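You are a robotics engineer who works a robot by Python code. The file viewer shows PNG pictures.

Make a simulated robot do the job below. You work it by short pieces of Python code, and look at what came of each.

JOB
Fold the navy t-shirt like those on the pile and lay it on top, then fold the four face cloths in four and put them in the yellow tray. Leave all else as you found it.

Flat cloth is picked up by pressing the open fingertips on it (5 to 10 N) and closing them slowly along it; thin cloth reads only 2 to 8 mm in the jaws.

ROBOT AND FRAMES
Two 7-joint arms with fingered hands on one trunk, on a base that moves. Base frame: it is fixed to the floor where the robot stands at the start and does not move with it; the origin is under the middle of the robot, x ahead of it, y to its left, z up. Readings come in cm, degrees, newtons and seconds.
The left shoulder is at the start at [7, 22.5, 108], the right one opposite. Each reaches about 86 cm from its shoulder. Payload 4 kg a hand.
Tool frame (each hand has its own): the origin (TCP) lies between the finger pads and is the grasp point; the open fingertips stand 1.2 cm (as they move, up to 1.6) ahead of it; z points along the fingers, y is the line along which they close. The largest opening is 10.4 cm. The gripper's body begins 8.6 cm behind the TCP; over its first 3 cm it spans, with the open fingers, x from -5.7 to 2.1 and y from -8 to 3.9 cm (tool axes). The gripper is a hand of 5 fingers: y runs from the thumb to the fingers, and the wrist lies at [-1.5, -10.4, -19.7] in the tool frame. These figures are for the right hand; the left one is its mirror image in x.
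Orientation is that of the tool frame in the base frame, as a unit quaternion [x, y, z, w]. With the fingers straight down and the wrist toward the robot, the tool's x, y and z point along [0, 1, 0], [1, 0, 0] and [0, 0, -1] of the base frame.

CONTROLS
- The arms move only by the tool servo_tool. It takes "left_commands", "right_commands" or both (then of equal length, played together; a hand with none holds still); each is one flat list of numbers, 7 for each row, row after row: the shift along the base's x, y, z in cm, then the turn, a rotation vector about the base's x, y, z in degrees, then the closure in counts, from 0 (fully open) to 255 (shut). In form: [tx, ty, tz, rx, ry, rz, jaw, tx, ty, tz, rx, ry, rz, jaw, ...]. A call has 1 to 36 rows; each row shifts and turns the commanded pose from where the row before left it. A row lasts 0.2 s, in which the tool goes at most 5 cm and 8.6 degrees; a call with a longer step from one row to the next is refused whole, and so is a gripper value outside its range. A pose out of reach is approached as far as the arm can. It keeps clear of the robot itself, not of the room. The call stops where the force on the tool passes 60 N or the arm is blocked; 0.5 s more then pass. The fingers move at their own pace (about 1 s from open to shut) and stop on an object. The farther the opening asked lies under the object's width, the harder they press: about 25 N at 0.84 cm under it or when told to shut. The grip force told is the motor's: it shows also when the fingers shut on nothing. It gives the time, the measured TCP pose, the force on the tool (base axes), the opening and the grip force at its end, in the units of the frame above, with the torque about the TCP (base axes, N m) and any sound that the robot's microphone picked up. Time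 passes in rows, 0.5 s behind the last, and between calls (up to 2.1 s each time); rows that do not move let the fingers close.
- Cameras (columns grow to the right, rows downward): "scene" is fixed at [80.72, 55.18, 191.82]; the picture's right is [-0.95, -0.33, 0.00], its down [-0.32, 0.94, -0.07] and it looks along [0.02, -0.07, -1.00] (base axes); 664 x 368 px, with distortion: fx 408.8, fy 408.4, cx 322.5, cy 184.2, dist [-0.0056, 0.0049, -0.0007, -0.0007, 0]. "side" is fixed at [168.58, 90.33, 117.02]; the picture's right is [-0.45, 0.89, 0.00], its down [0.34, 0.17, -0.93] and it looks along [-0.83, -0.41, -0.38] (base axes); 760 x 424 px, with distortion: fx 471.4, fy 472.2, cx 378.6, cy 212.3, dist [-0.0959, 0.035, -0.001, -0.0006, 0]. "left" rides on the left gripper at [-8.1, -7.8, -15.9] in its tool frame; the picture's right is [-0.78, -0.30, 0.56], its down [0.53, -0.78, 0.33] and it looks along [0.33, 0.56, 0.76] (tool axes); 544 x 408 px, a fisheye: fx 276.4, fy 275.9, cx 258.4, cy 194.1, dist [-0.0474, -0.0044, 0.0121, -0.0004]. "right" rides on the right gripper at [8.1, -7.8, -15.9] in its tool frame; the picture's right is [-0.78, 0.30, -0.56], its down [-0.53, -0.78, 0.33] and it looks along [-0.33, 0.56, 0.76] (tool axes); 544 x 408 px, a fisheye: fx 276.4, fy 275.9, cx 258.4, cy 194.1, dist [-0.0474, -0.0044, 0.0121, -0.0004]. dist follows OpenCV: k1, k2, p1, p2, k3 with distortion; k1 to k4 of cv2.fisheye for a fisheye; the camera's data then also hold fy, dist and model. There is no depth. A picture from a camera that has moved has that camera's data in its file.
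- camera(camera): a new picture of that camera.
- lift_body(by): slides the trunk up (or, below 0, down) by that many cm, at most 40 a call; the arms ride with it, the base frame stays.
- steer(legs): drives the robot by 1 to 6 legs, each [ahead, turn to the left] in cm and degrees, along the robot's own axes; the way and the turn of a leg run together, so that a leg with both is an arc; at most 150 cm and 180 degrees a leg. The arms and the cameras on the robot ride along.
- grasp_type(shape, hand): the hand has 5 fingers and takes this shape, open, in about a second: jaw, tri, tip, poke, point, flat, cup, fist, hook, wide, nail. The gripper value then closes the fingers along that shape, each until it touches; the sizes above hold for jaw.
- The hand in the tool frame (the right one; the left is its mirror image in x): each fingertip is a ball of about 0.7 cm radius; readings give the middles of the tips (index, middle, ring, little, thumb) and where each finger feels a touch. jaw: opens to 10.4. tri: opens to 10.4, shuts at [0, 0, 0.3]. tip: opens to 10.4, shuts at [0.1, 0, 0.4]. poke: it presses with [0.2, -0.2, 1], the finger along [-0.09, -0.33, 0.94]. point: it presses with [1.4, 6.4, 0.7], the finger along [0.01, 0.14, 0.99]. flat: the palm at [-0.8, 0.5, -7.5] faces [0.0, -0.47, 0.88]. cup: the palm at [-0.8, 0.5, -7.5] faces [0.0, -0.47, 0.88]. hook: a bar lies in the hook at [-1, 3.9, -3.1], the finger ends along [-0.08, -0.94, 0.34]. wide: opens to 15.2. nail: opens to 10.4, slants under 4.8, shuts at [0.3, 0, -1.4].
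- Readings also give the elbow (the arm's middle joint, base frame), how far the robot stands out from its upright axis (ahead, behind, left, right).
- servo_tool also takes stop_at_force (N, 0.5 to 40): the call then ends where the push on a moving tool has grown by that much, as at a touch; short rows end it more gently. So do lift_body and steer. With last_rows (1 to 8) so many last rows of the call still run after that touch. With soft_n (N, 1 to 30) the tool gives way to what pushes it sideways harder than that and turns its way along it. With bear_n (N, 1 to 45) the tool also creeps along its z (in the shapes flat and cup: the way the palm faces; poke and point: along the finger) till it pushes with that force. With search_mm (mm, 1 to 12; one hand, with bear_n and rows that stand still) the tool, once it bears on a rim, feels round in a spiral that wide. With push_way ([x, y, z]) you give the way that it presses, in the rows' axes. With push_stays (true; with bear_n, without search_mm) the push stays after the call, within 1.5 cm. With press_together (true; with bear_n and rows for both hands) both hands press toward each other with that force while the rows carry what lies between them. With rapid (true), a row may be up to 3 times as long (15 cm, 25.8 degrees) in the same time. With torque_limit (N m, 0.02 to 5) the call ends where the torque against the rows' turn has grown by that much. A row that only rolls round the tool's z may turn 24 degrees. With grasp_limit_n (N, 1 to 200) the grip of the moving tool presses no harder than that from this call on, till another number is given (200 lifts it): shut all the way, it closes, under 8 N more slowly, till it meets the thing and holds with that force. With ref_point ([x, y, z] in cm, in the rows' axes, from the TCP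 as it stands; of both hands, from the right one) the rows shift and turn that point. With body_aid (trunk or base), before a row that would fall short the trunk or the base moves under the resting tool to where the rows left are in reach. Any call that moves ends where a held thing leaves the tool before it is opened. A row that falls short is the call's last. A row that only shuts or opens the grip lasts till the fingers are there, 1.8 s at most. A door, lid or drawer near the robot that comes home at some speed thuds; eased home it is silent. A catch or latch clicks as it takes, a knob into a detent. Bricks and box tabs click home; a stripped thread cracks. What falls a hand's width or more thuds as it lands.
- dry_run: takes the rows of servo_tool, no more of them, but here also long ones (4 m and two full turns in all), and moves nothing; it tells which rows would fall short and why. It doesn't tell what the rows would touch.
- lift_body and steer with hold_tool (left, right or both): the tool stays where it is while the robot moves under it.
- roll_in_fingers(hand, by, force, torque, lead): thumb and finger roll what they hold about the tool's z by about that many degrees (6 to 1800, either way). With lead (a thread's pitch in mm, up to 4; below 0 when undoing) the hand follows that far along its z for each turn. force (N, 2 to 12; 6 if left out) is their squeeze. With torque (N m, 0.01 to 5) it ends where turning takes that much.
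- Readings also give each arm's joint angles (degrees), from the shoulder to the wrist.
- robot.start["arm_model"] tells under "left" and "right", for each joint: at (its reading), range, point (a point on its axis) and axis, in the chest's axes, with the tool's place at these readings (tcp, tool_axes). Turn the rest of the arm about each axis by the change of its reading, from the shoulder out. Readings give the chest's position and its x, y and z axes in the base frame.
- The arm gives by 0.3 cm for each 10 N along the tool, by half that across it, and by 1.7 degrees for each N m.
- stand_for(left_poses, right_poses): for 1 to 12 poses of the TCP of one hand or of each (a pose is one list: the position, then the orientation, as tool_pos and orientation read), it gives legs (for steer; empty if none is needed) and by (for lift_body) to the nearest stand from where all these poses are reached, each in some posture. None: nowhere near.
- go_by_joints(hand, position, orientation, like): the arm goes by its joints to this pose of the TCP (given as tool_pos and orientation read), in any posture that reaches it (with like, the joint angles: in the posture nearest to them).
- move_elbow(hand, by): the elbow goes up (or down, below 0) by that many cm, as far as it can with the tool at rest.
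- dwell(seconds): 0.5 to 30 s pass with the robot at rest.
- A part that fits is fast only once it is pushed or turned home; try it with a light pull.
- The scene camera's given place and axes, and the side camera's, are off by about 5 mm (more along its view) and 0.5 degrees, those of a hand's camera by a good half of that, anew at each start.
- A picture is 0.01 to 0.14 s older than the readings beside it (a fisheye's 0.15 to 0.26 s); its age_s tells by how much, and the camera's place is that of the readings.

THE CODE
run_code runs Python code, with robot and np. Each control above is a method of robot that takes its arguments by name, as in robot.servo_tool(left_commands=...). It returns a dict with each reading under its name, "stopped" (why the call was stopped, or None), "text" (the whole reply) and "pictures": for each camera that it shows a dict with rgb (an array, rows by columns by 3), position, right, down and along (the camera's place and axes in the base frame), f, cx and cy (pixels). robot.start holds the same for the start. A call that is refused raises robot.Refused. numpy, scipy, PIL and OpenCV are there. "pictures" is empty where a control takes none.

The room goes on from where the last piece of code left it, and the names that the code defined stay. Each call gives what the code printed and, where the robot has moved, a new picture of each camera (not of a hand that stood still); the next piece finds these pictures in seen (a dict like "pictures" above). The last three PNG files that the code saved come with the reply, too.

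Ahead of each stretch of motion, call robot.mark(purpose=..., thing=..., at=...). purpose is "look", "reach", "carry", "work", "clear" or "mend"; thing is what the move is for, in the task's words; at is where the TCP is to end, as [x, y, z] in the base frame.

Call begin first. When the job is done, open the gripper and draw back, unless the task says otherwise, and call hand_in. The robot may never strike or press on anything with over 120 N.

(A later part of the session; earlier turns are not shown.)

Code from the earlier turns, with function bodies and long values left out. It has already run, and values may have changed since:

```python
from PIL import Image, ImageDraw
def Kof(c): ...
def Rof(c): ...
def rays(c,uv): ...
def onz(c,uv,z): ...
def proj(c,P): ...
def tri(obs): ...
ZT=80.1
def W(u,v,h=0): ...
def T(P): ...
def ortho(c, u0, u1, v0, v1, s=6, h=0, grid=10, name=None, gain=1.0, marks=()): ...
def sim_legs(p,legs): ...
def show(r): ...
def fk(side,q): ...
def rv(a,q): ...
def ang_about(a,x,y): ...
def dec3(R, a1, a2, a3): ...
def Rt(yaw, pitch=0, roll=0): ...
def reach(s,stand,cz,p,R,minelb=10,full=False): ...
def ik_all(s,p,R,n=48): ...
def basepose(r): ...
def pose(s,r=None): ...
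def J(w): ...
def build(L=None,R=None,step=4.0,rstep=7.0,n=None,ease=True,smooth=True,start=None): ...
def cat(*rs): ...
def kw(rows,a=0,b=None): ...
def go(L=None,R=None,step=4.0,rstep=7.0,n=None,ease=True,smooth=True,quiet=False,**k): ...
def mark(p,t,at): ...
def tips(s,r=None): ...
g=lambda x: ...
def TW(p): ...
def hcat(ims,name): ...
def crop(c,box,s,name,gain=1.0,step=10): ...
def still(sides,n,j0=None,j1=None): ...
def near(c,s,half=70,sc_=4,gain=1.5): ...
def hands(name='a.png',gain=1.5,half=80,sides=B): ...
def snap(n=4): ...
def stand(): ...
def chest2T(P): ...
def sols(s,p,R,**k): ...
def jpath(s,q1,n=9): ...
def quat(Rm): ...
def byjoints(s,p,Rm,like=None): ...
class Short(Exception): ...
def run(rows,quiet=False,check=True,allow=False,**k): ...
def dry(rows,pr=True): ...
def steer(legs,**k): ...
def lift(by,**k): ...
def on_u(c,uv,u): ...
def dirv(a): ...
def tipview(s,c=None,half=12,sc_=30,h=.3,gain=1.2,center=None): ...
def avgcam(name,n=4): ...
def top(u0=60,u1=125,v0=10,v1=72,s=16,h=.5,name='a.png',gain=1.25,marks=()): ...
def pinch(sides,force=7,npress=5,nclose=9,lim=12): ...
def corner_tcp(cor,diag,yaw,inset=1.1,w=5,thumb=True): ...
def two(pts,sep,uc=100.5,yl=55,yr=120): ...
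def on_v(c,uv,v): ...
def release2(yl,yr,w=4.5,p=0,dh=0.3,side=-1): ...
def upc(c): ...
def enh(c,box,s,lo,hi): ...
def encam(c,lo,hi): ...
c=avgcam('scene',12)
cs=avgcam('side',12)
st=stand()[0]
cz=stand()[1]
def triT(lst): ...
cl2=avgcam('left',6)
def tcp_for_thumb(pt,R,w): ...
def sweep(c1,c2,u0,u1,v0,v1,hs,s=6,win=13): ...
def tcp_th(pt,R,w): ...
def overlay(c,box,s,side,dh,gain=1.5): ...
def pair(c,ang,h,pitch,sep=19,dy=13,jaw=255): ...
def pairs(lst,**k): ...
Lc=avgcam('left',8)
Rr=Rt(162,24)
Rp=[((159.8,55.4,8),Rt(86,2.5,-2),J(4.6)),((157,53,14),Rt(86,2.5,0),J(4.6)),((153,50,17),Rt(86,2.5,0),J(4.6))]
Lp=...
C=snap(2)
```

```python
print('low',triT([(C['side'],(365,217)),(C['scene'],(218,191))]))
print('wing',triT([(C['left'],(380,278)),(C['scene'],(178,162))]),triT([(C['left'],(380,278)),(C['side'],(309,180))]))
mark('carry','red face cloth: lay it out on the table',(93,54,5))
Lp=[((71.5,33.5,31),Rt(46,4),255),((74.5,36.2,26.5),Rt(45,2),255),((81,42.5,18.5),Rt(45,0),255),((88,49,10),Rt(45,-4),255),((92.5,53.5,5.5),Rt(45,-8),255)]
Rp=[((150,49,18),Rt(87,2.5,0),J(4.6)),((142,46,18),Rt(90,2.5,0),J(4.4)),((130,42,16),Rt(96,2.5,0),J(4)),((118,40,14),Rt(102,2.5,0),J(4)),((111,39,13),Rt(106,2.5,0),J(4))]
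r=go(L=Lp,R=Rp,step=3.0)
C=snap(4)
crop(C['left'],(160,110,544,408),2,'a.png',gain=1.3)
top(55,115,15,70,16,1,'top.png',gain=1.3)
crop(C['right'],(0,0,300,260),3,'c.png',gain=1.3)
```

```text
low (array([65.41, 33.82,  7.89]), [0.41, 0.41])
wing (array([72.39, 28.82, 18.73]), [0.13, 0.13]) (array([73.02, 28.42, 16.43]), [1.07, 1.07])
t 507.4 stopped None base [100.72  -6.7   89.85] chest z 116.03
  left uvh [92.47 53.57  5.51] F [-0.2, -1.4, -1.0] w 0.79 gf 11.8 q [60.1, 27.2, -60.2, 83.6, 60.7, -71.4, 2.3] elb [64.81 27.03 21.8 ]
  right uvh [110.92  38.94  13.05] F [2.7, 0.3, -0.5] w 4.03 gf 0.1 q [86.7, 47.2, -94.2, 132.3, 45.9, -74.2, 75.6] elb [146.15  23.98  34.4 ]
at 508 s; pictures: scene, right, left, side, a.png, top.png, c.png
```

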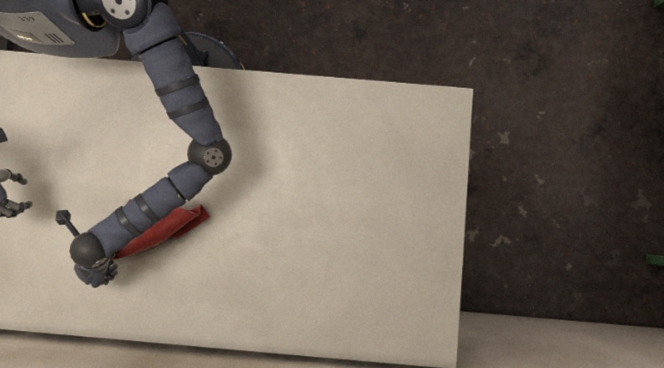

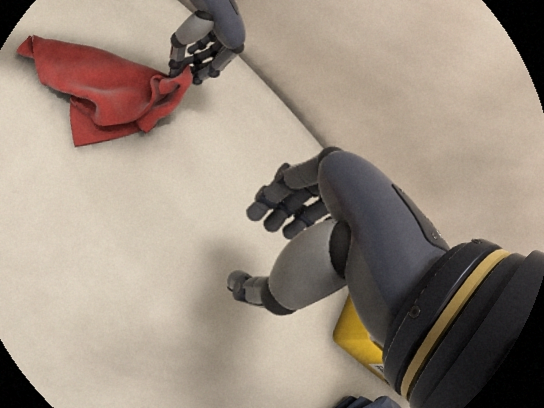

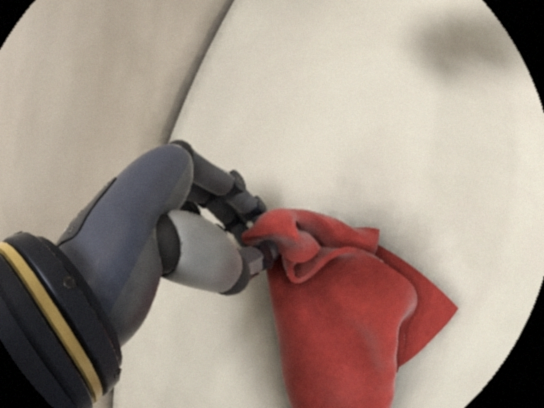

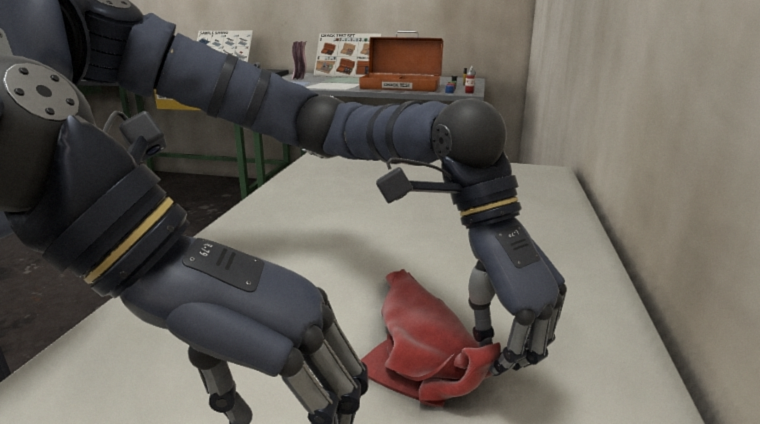

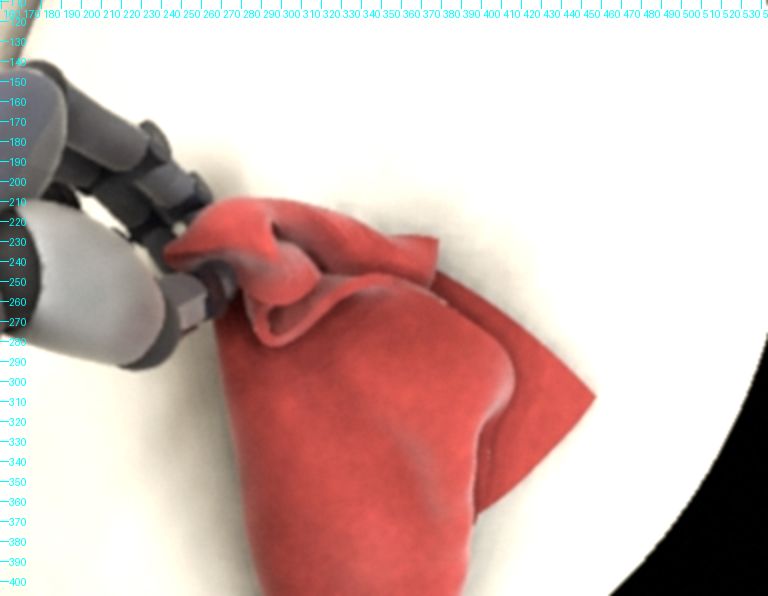

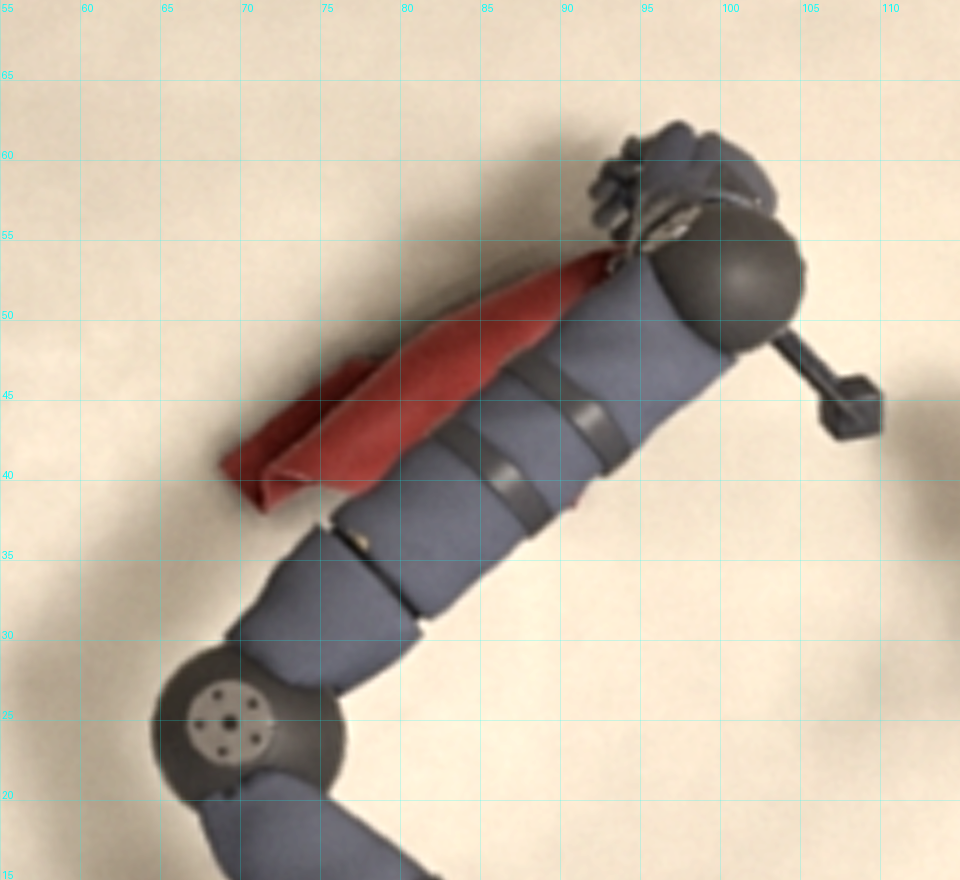

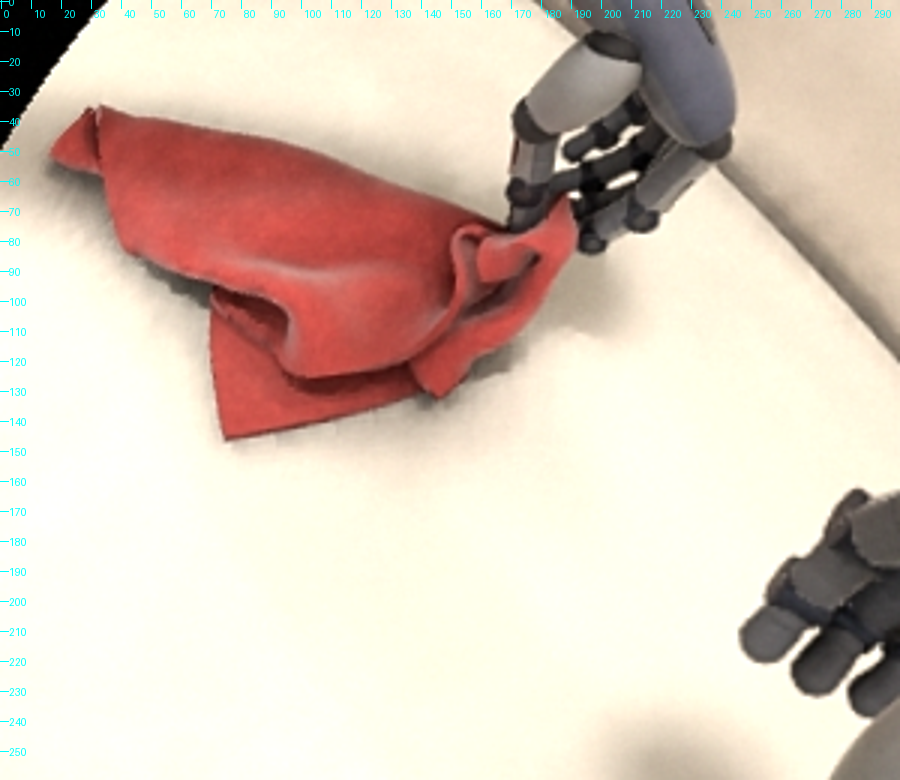

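```python
print(T(onz(C['left'],[(458,308),(380,246),(397,366)],ZT+.5)).round(1),T(onz(C['right'],[(75,146),(137,131),(70,104)],ZT+.5)).round(1))
print('rim',triT([(C['left'],(416,296)),(C['right'],(98,124))]), 'A',triT([(C['left'],(378,228)),(C['right'],(146,132))]))
crop(C['scene'],(160,190,225,255),14,'a.png',gain=1.7,step=5)
crop(C['side'],(360,255,470,365),8,'b.png',gain=1.6)
crop(C['right'],(0,15,110,135),8,'c.png',gain=1.4)
```

```text
[[91.5 38.   0.5]
 [94.5 46.   0.5]
 [85.6 40.9  0.5]] [[91.8 38.5  0.5]
 [94.7 46.2  0.5]
 [86.2 41.1  0.5]]
rim (array([91.67, 41.96,  1.74]), [0.04, 0.04]) A (array([95.81, 46.51,  1.36]), [0.0, 0.0])
at 508 s; pictures: a.png, b.png, c.png
```

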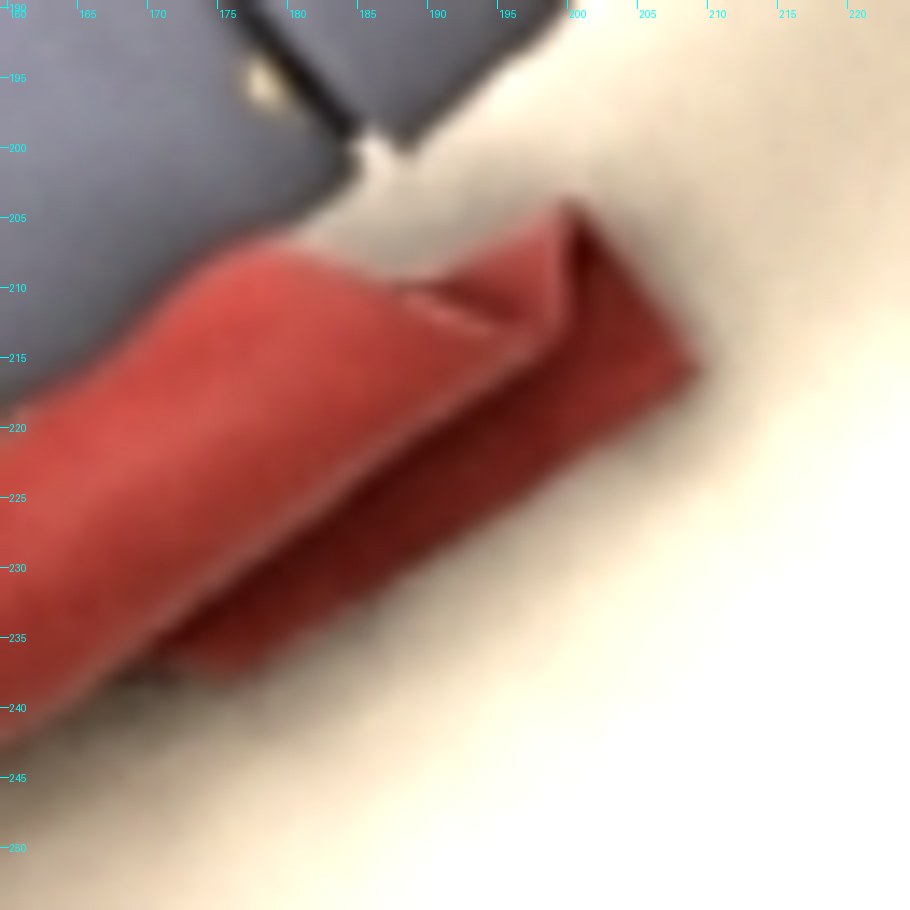

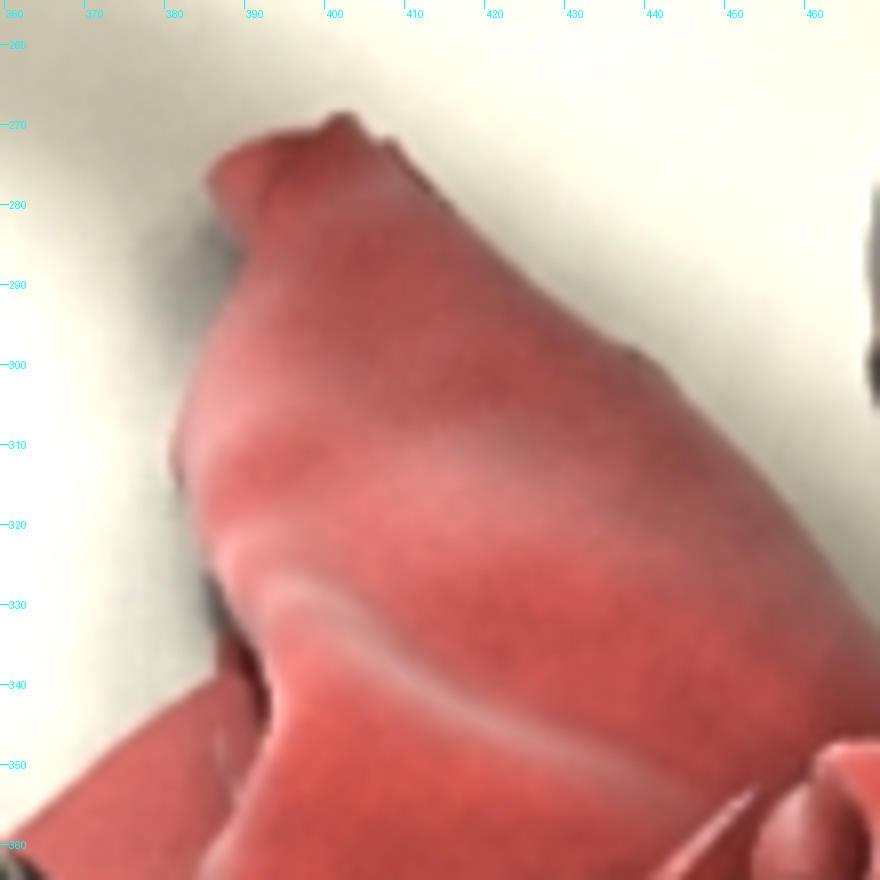

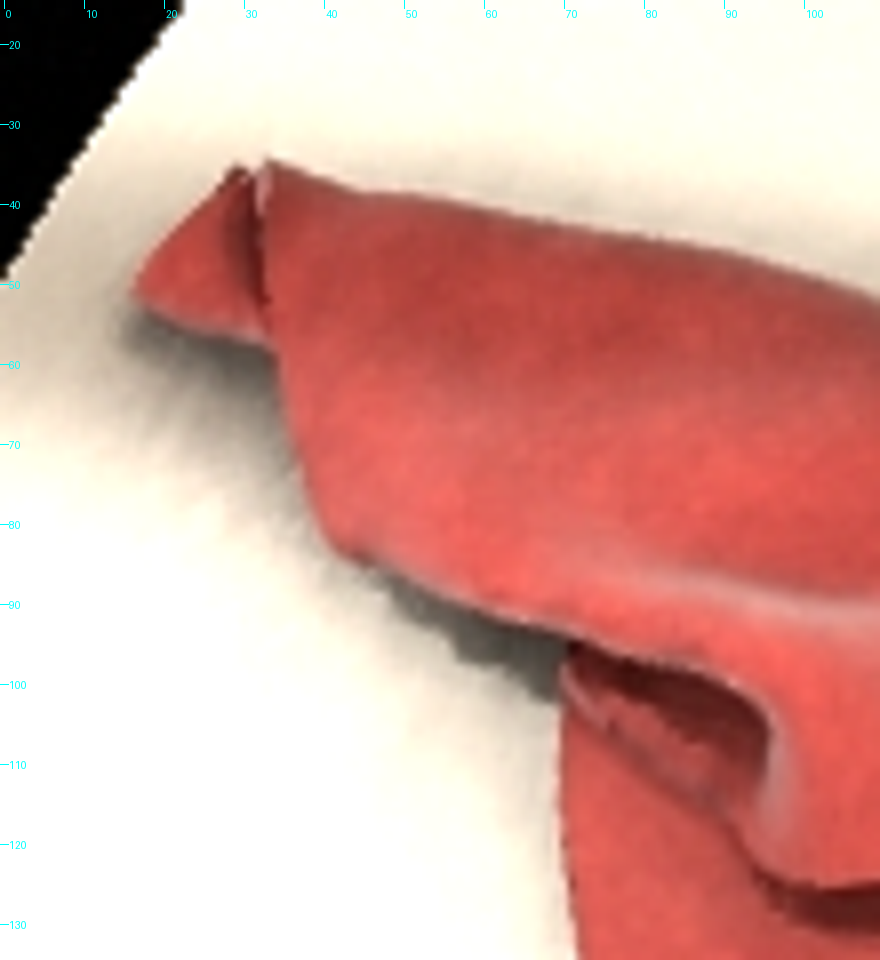

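```python
mark('reach','red face cloth: near right corner',(90.7,42,1.8))
Rp=[((100,37.5,9),Rt(103,2.5),J(4.2)),((92.5,37.3,4.5),Rt(100,2.5),J(4.2)),((91.4,38.0,1.9),Rt(100,2.5),J(4.2)),((90.8,41.9,1.85),Rt(100,2.5),J(4.2))]
k=build(R=Rp,step=2.0)
r=run(k)
C=snap(4)
crop(C['right'],(130,120,340,330),5,'a.png',gain=1.3)
crop(C['left'],(240,170,500,408),4,'b.png',gain=1.3)
crop(C['side'],(300,280,500,424),5,'c.png',gain=1.5)
```

```text
t 511.7 stopped None base [100.71  -6.72  89.85] chest z 115.9
  left uvh [92.44 53.54  5.54] F [-0.6, -1.8, -0.8] w 0.79 gf 12.0 q [60.1, 27.3, -60.1, 83.9, 60.7, -71.4, 2.4] elb [64.69 26.95 21.7 ]
  right uvh [90.84 41.91  1.87] F [2.0, -2.9, -0.1] w 4.18 gf 0.0 q [74.0, 6.4, -99.8, 98.8, 32.5, -79.7, 91.6] elb [125.02  31.8   26.4 ]
at 512 s; pictures: scene, right, side, a.png, b.png, c.png
```

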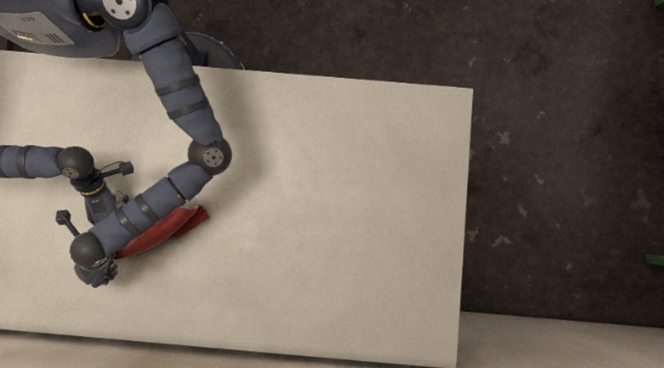

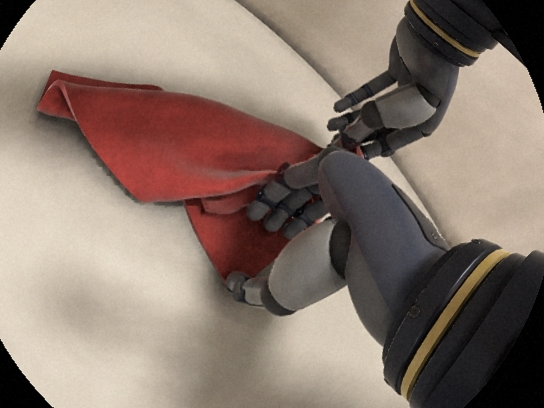

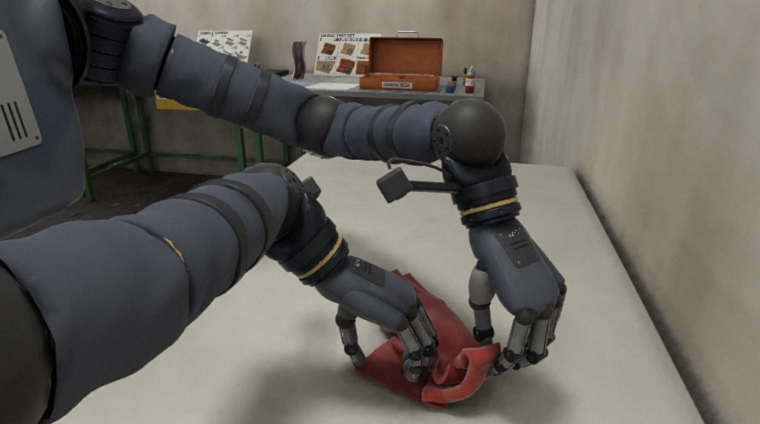

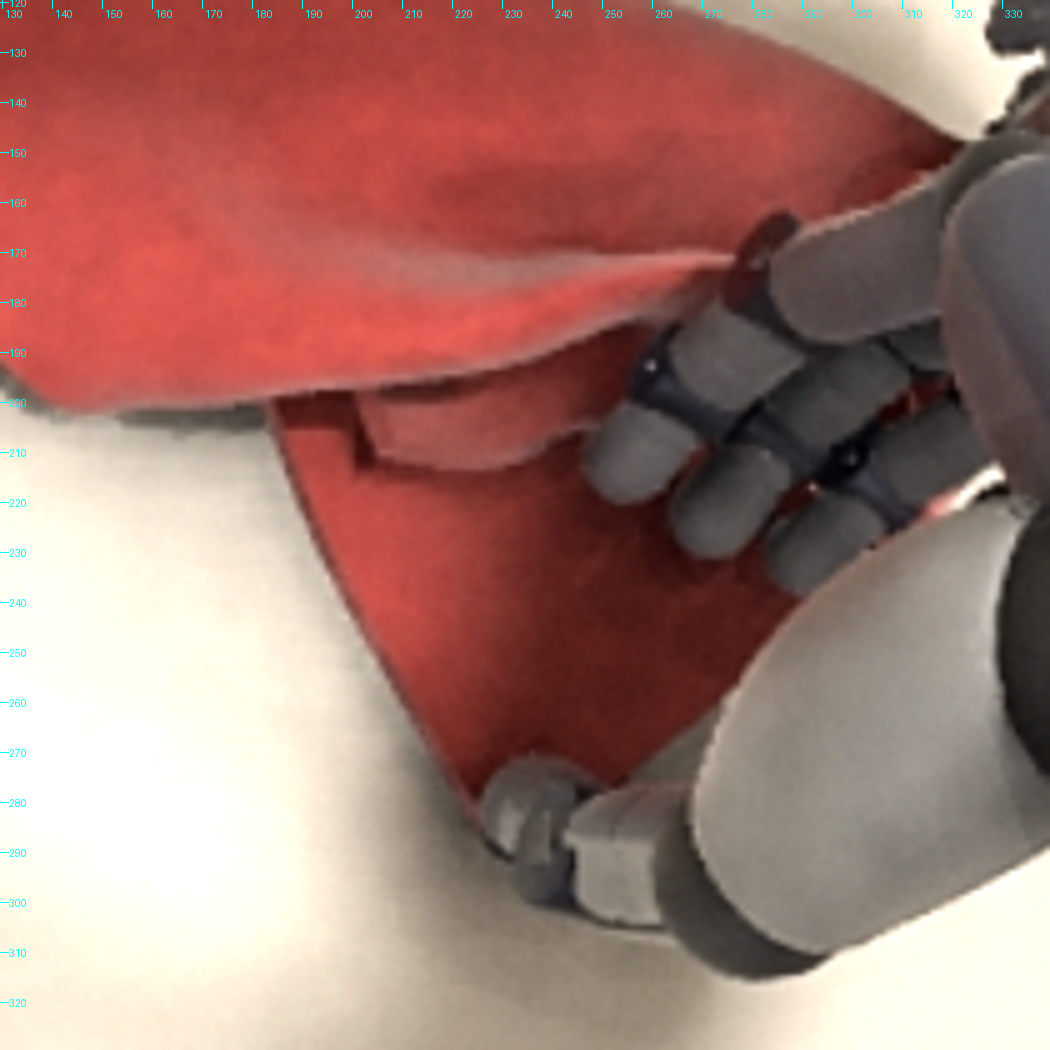

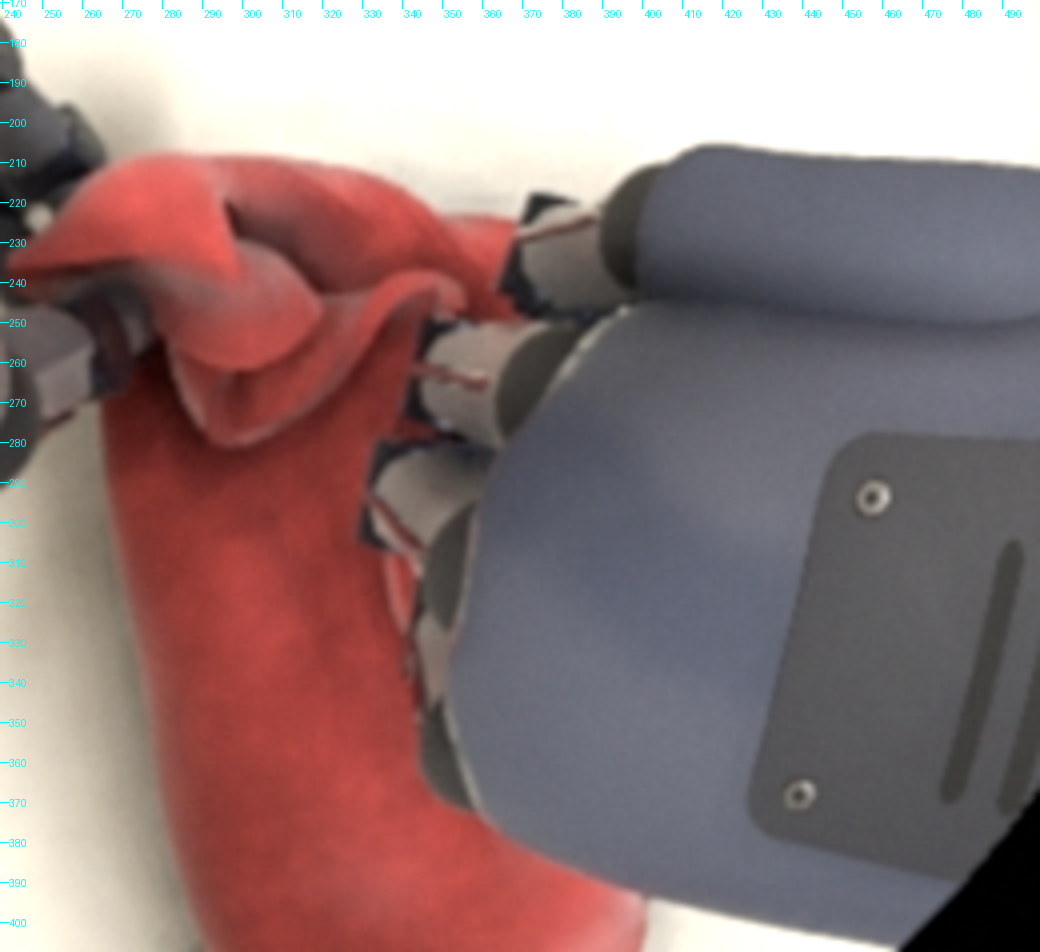

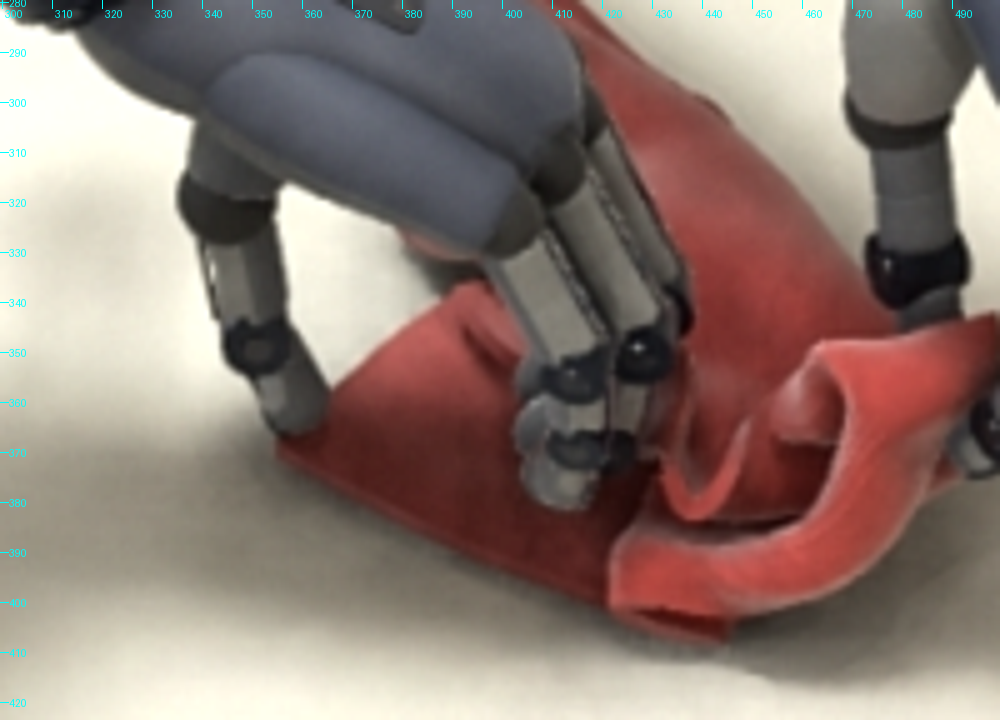

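```python
mark('work','red face cloth: pinch the second corner and spread the cloth',(108,48,30))
r=pinch(['right'],force=8,npress=5,nclose=8)
p=pose('right')[0]
go(R=[((91.0,41.6,p[2]+2),Rt(100,2.5),255)],n=3,ease=False,quiet=True)
Lp=[((92,53.5,9),Rt(47,-4),255),((91.5,52,19),Rt(52,0),255),((91,50,30),Rt(58,3),255)]
Rp=[((96,41,8),Rt(108,2.5),255),((104,44,19),Rt(118,2.5),255),((108,48,30),Rt(124,3),255)]
r=go(L=Lp,R=Rp,step=2.8)
C=snap(3)
a=crop(C['left'],(200,0,480,340),3,None,gain=1.3); b=crop(C['right'],(30,0,310,340),3,None,gain=1.3); hcat([a,b],'a.png')
crop(C['side'],(330,60,600,424),3,'c.png',gain=1.5)
```

```text
t 516.3 stopped None base [100.72  -6.76  89.85] chest z 115.9
  left uvh [92.45 53.47  5.58] F [-1.8, -1.2, 0.2] w 0.79 gf 12.2 q [60.1, 27.3, -60.1, 84.0, 60.7, -71.5, 2.5] elb [64.69 26.95 21.7 ]
  right uvh [90.78 41.97  1.15] F [-1.5, -1.6, 6.6] w 1.18 gf 11.6 q [73.1, 6.2, -100.3, 98.1, 30.9, -79.4, 91.8] elb [124.9   31.73  25.9 ]
t 520.5 stopped None base [100.73  -6.71  89.85] chest z 115.93
  left uvh [91.08 49.96 29.99] F [0.7, -0.9, -0.2] w 0.79 gf 12.1 q [77.4, 32.0, -47.8, 102.2, 65.5, -91.8, 25.7] elb [62.05 28.76 30.9 ]
  right uvh [108.02  47.93  29.97] F [-0.1, -0.8, -0.9] w 1.08 gf 12.1 q [101.2, 39.6, -80.2, 105.7, 80.4, -70.4, 35.4] elb [142.81  26.27  41.3 ]
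at 524 s; pictures: scene, right, left, side, a.png, c.png
```

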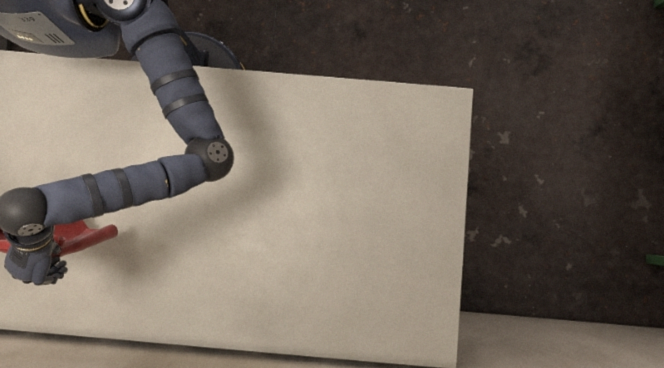

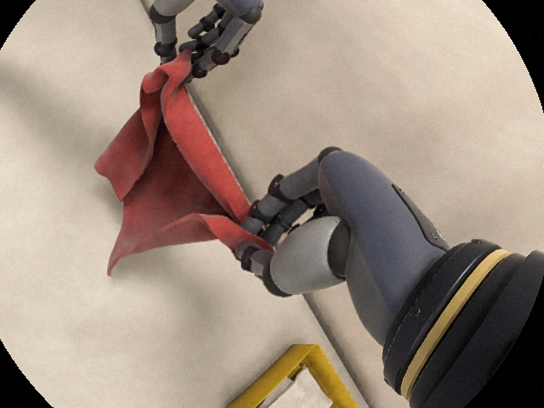

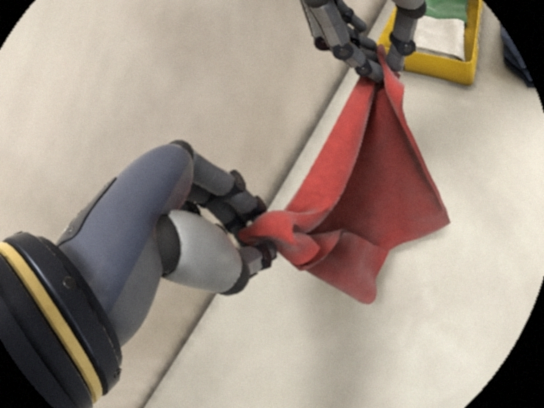

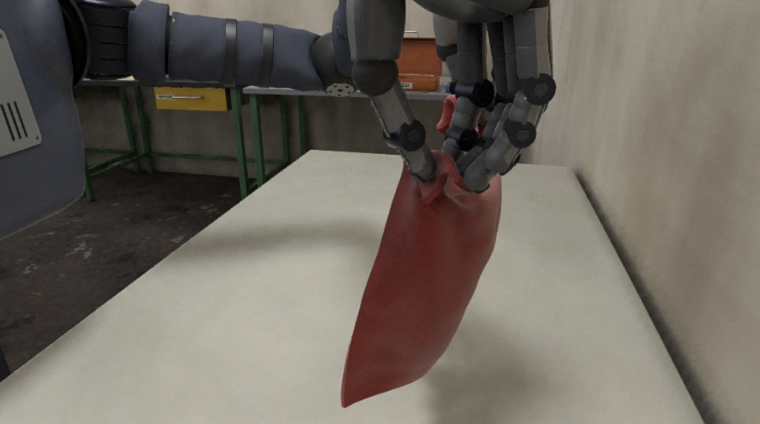

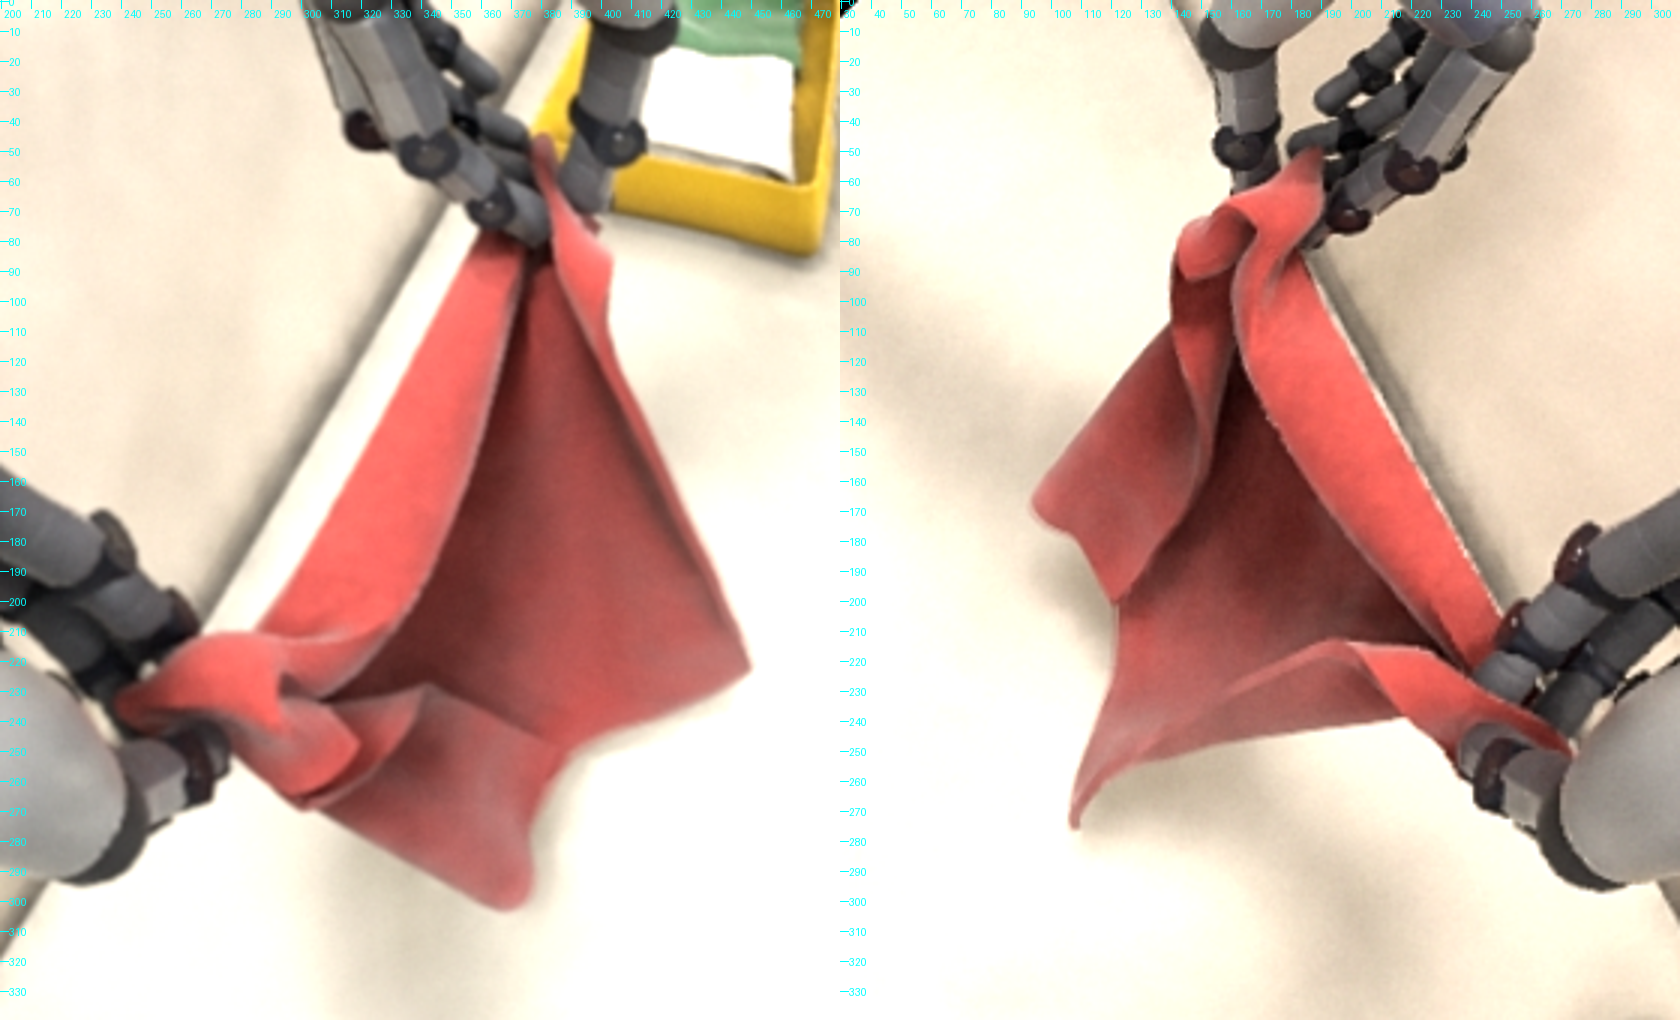

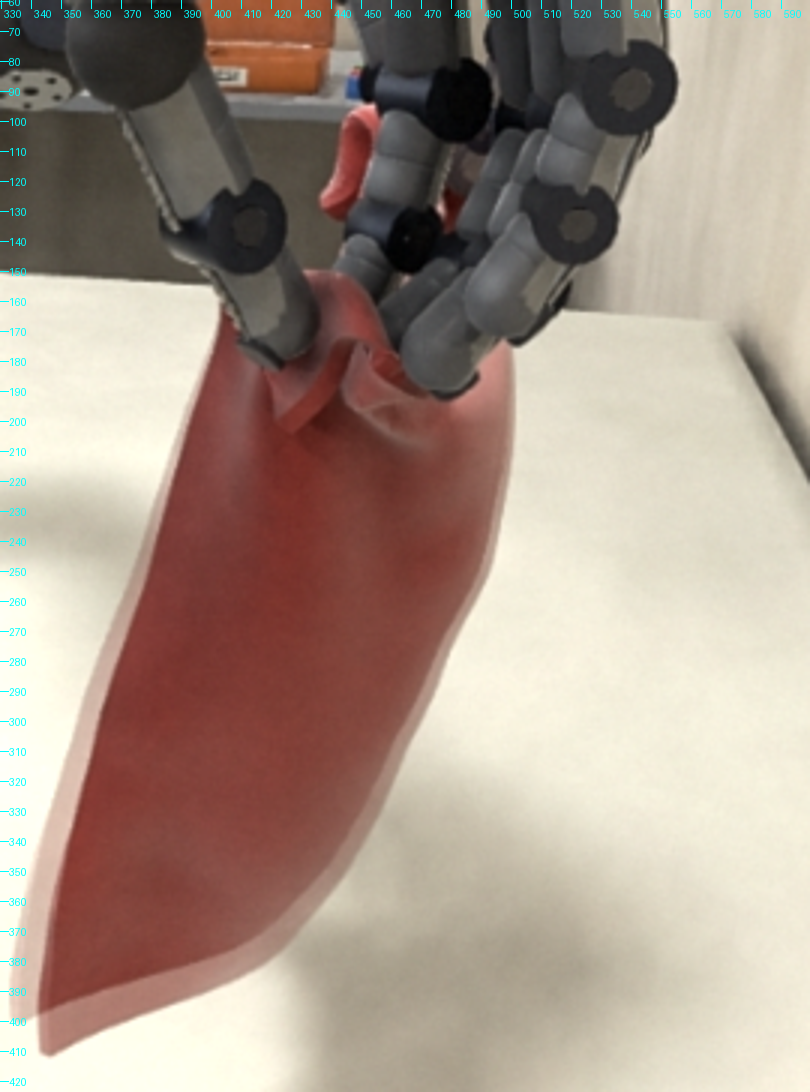

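```python
for yaw in (0,15,30):
    print('L',yaw,[reach('left',st,cz,p,Rt(yaw,pt)) for p in [(91,36,29),(91,33,24),(91,45,13),(91,56,3)] for pt in (0,15)])
for yaw in (170,185,200):
    print('R',yaw,[reach('right',st,cz,p,Rt(yaw,pt)) for p in [(109,36,29),(109,33,24),(109,45,13),(109,56,3)] for pt in (0,15)])
C=snap(3)
print('R corner',triT([(C['left'],(450,222)),(C['right'],(108,275))]),'L fold',triT([(C['left'],(368,303)),(C['right'],(94,166))]),'L corner',triT([(C['left'],(388,249)),(C['right'],(122,200))]))
for k in ('left','right'):
    pass
print('ridge',triT([(C['left'],(318,150)),(C['right'],(218,145))]))
```

```text
L 0 [32, 30, 23, 22, 49, 50, 47, 48]
L 15 [27, 22, 18, 14, 42, 40, 52, 57]
L 30 [21, 14, 12, 6, 36, 32, 56, 61]
R 170 [29, 25, 20, 16, 45, 44, 49, 53]
R 185 [35, 33, 26, 25, 51, 54, 43, 41]
R 200 [41, 42, 31, 33, 47, 48, 32, -1]
R corner (array([103.82,  40.66,   8.68]), [0.35, 0.35]) L fold (array([89.32, 45.25,  9.32]), [0.16, 0.16]) L corner (array([96.46, 46.18, 12.42]), [0.27, 0.27])
ridge (array([99.4 , 51.14, 28.22]), [0.03, 0.03])
at 524 s; pictures: none, as the robot has not moved
```

```python
mark('work','red face cloth: spread it between the hands',(109.3,37,28.5))
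r=go(L=[((91,37,28.5),Rt(8,0),255)],R=[((109.3,37,28.5),Rt(186,0),255)],step=2,rstep=6)
C=snap(3)
a=crop(C['left'],(150,40,480,340),3,None,gain=1.3); b=crop(C['right'],(60,40,390,340),3,None,gain=1.3); hcat([a,b],'a.png')
crop(C['side'],(150,60,420,424),3,'c.png',gain=1.5)
```

```text
t 526.4 stopped None base [100.7   -6.72  89.85] chest z 115.97
  left uvh [90.97 37.07 28.52] F [-0.5, -1.0, -0.3] w 0.77 gf 12.0 q [70.4, 37.8, -40.2, 112.8, 97.3, -93.6, -11.1] elb [59.13 26.19 28.3 ]
  right uvh [109.25  37.    28.5 ] F [1.9, 0.8, -0.5] w 1.08 gf 11.7 q [91.3, 43.7, -69.1, 106.9, 116.1, -78.4, -29.7] elb [144.82  25.25  37.2 ]
at 528 s; pictures: scene, right, left, side, a.png, c.png
```

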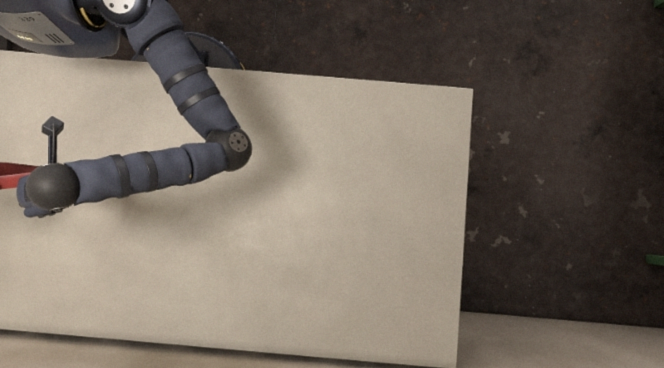

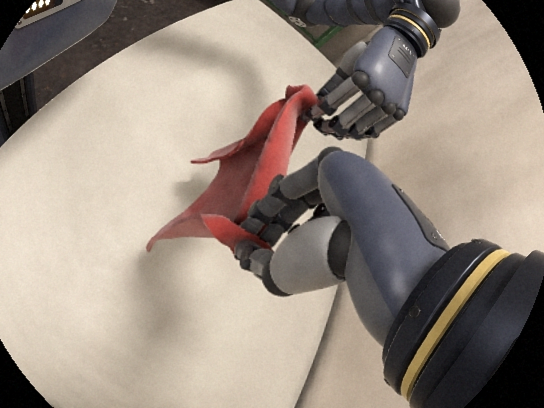

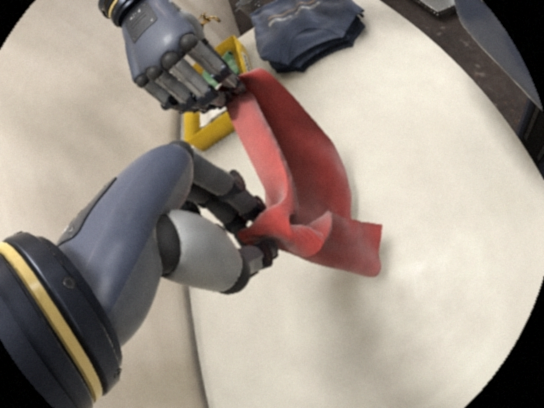

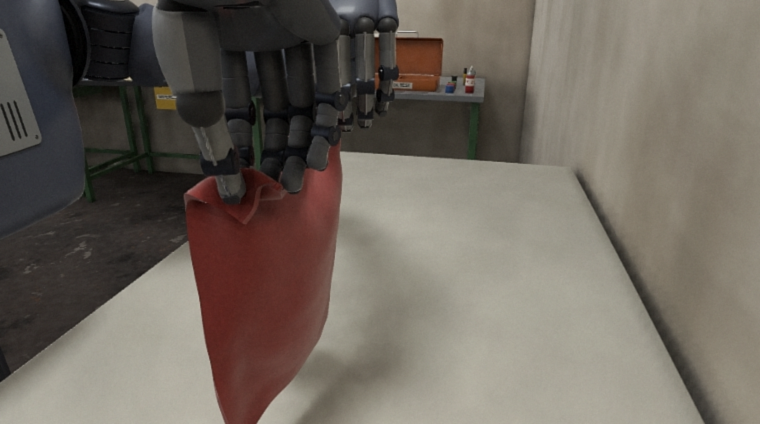

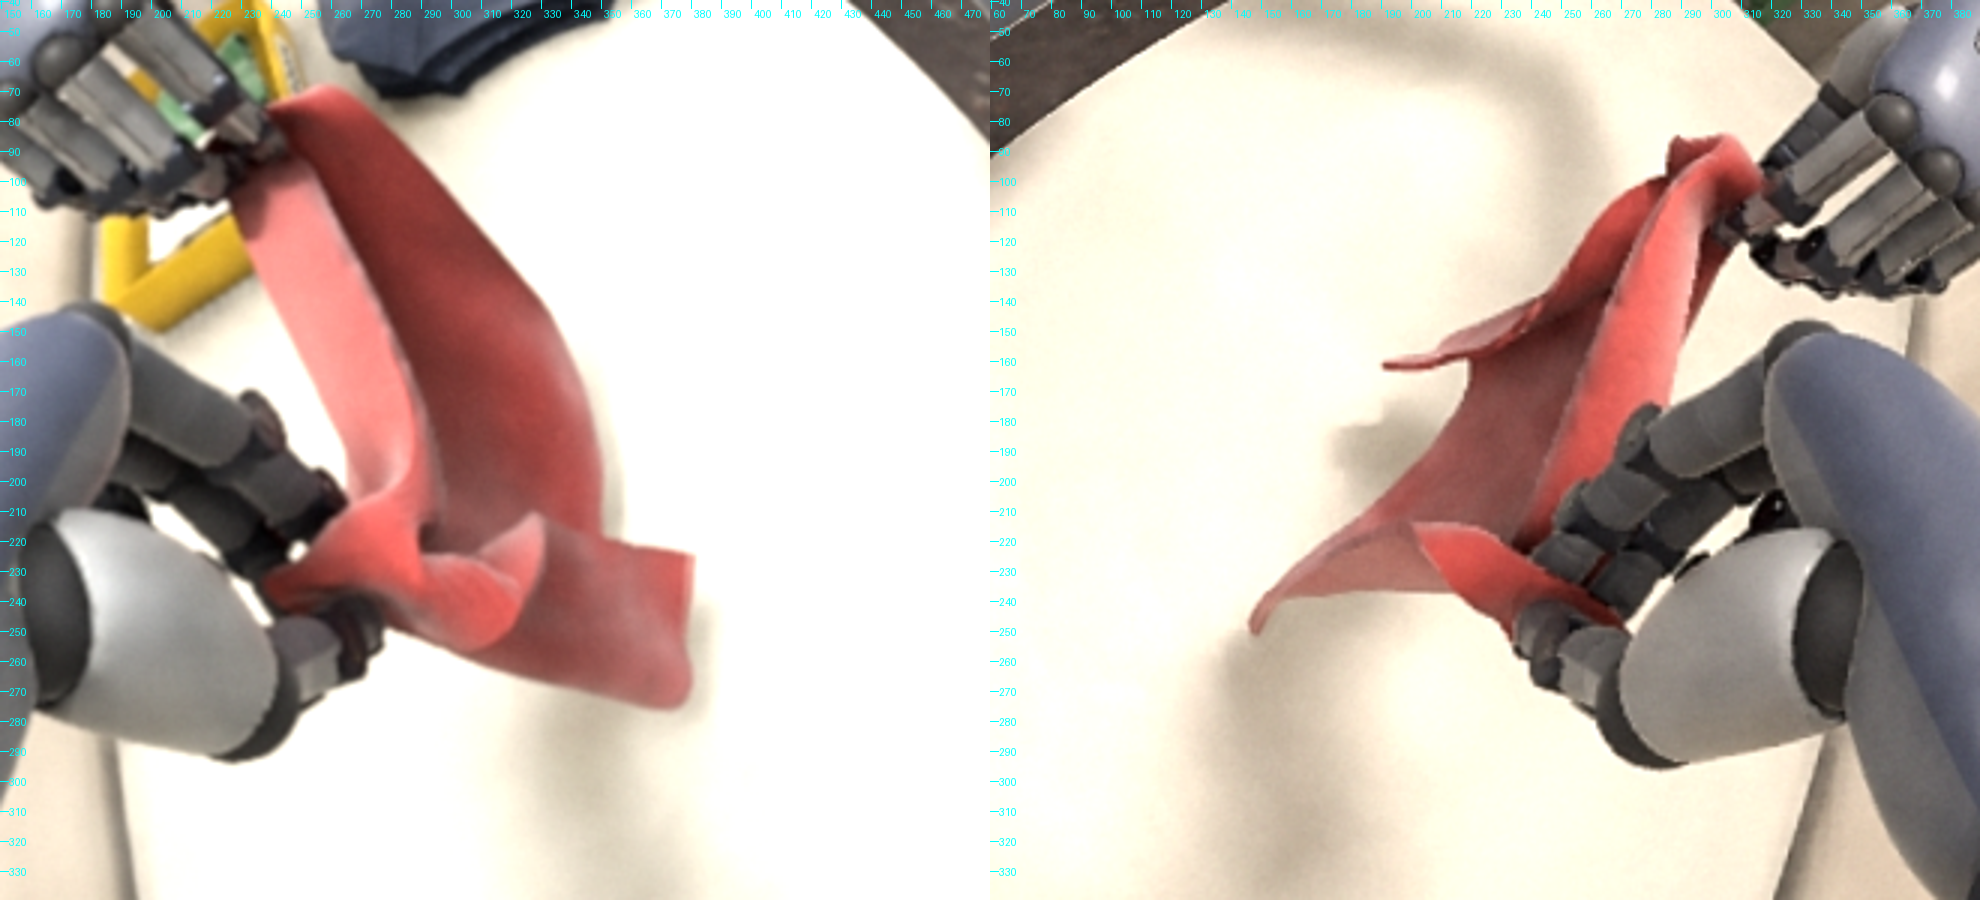

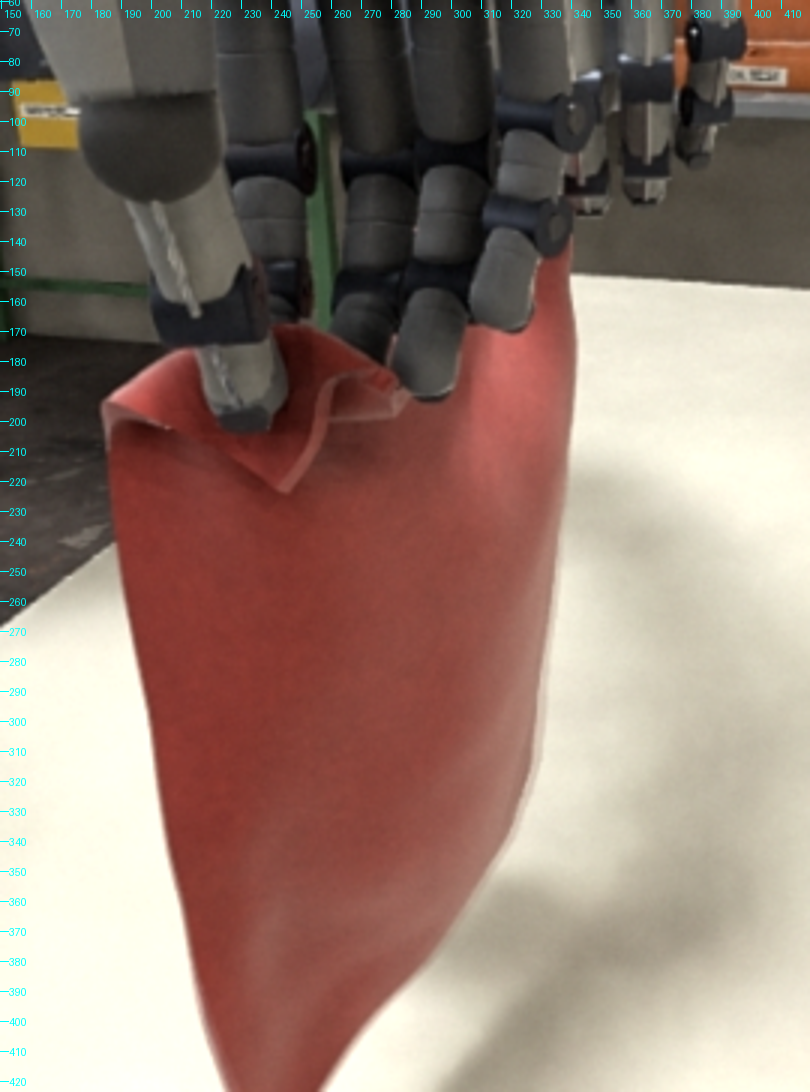

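```python
print(pose('left'),pose('right'))
```

```text
(array([90.97, 37.07, 28.52]), array([[-0.14,  0.99,  0.01],
       [ 0.99,  0.14,  0.  ],
       [ 0.  ,  0.01, -1.  ]])) (array([109.25,  37.  ,  28.5 ]), array([[ 0.1 , -0.99,  0.  ],
       [-0.99, -0.1 ,  0.  ],
       [-0.  , -0.  , -1.  ]]))
at 528 s; pictures: none, as the robot has not moved
```

```python
C=snap(4)
a=crop(C['side'],(200,60,560,360),3,'a.png',gain=1.3,step=20)
b=hcat([Image.fromarray(C['left']['rgb']),Image.fromarray(C['right']['rgb'])],'b.png')
c=ortho(C['scene'],60,125,10,75,s=12,h=.5,grid=5,name='c.png',gain=1.25)
```

```text
at 528 s; pictures: a.png, b.png, c.png
```

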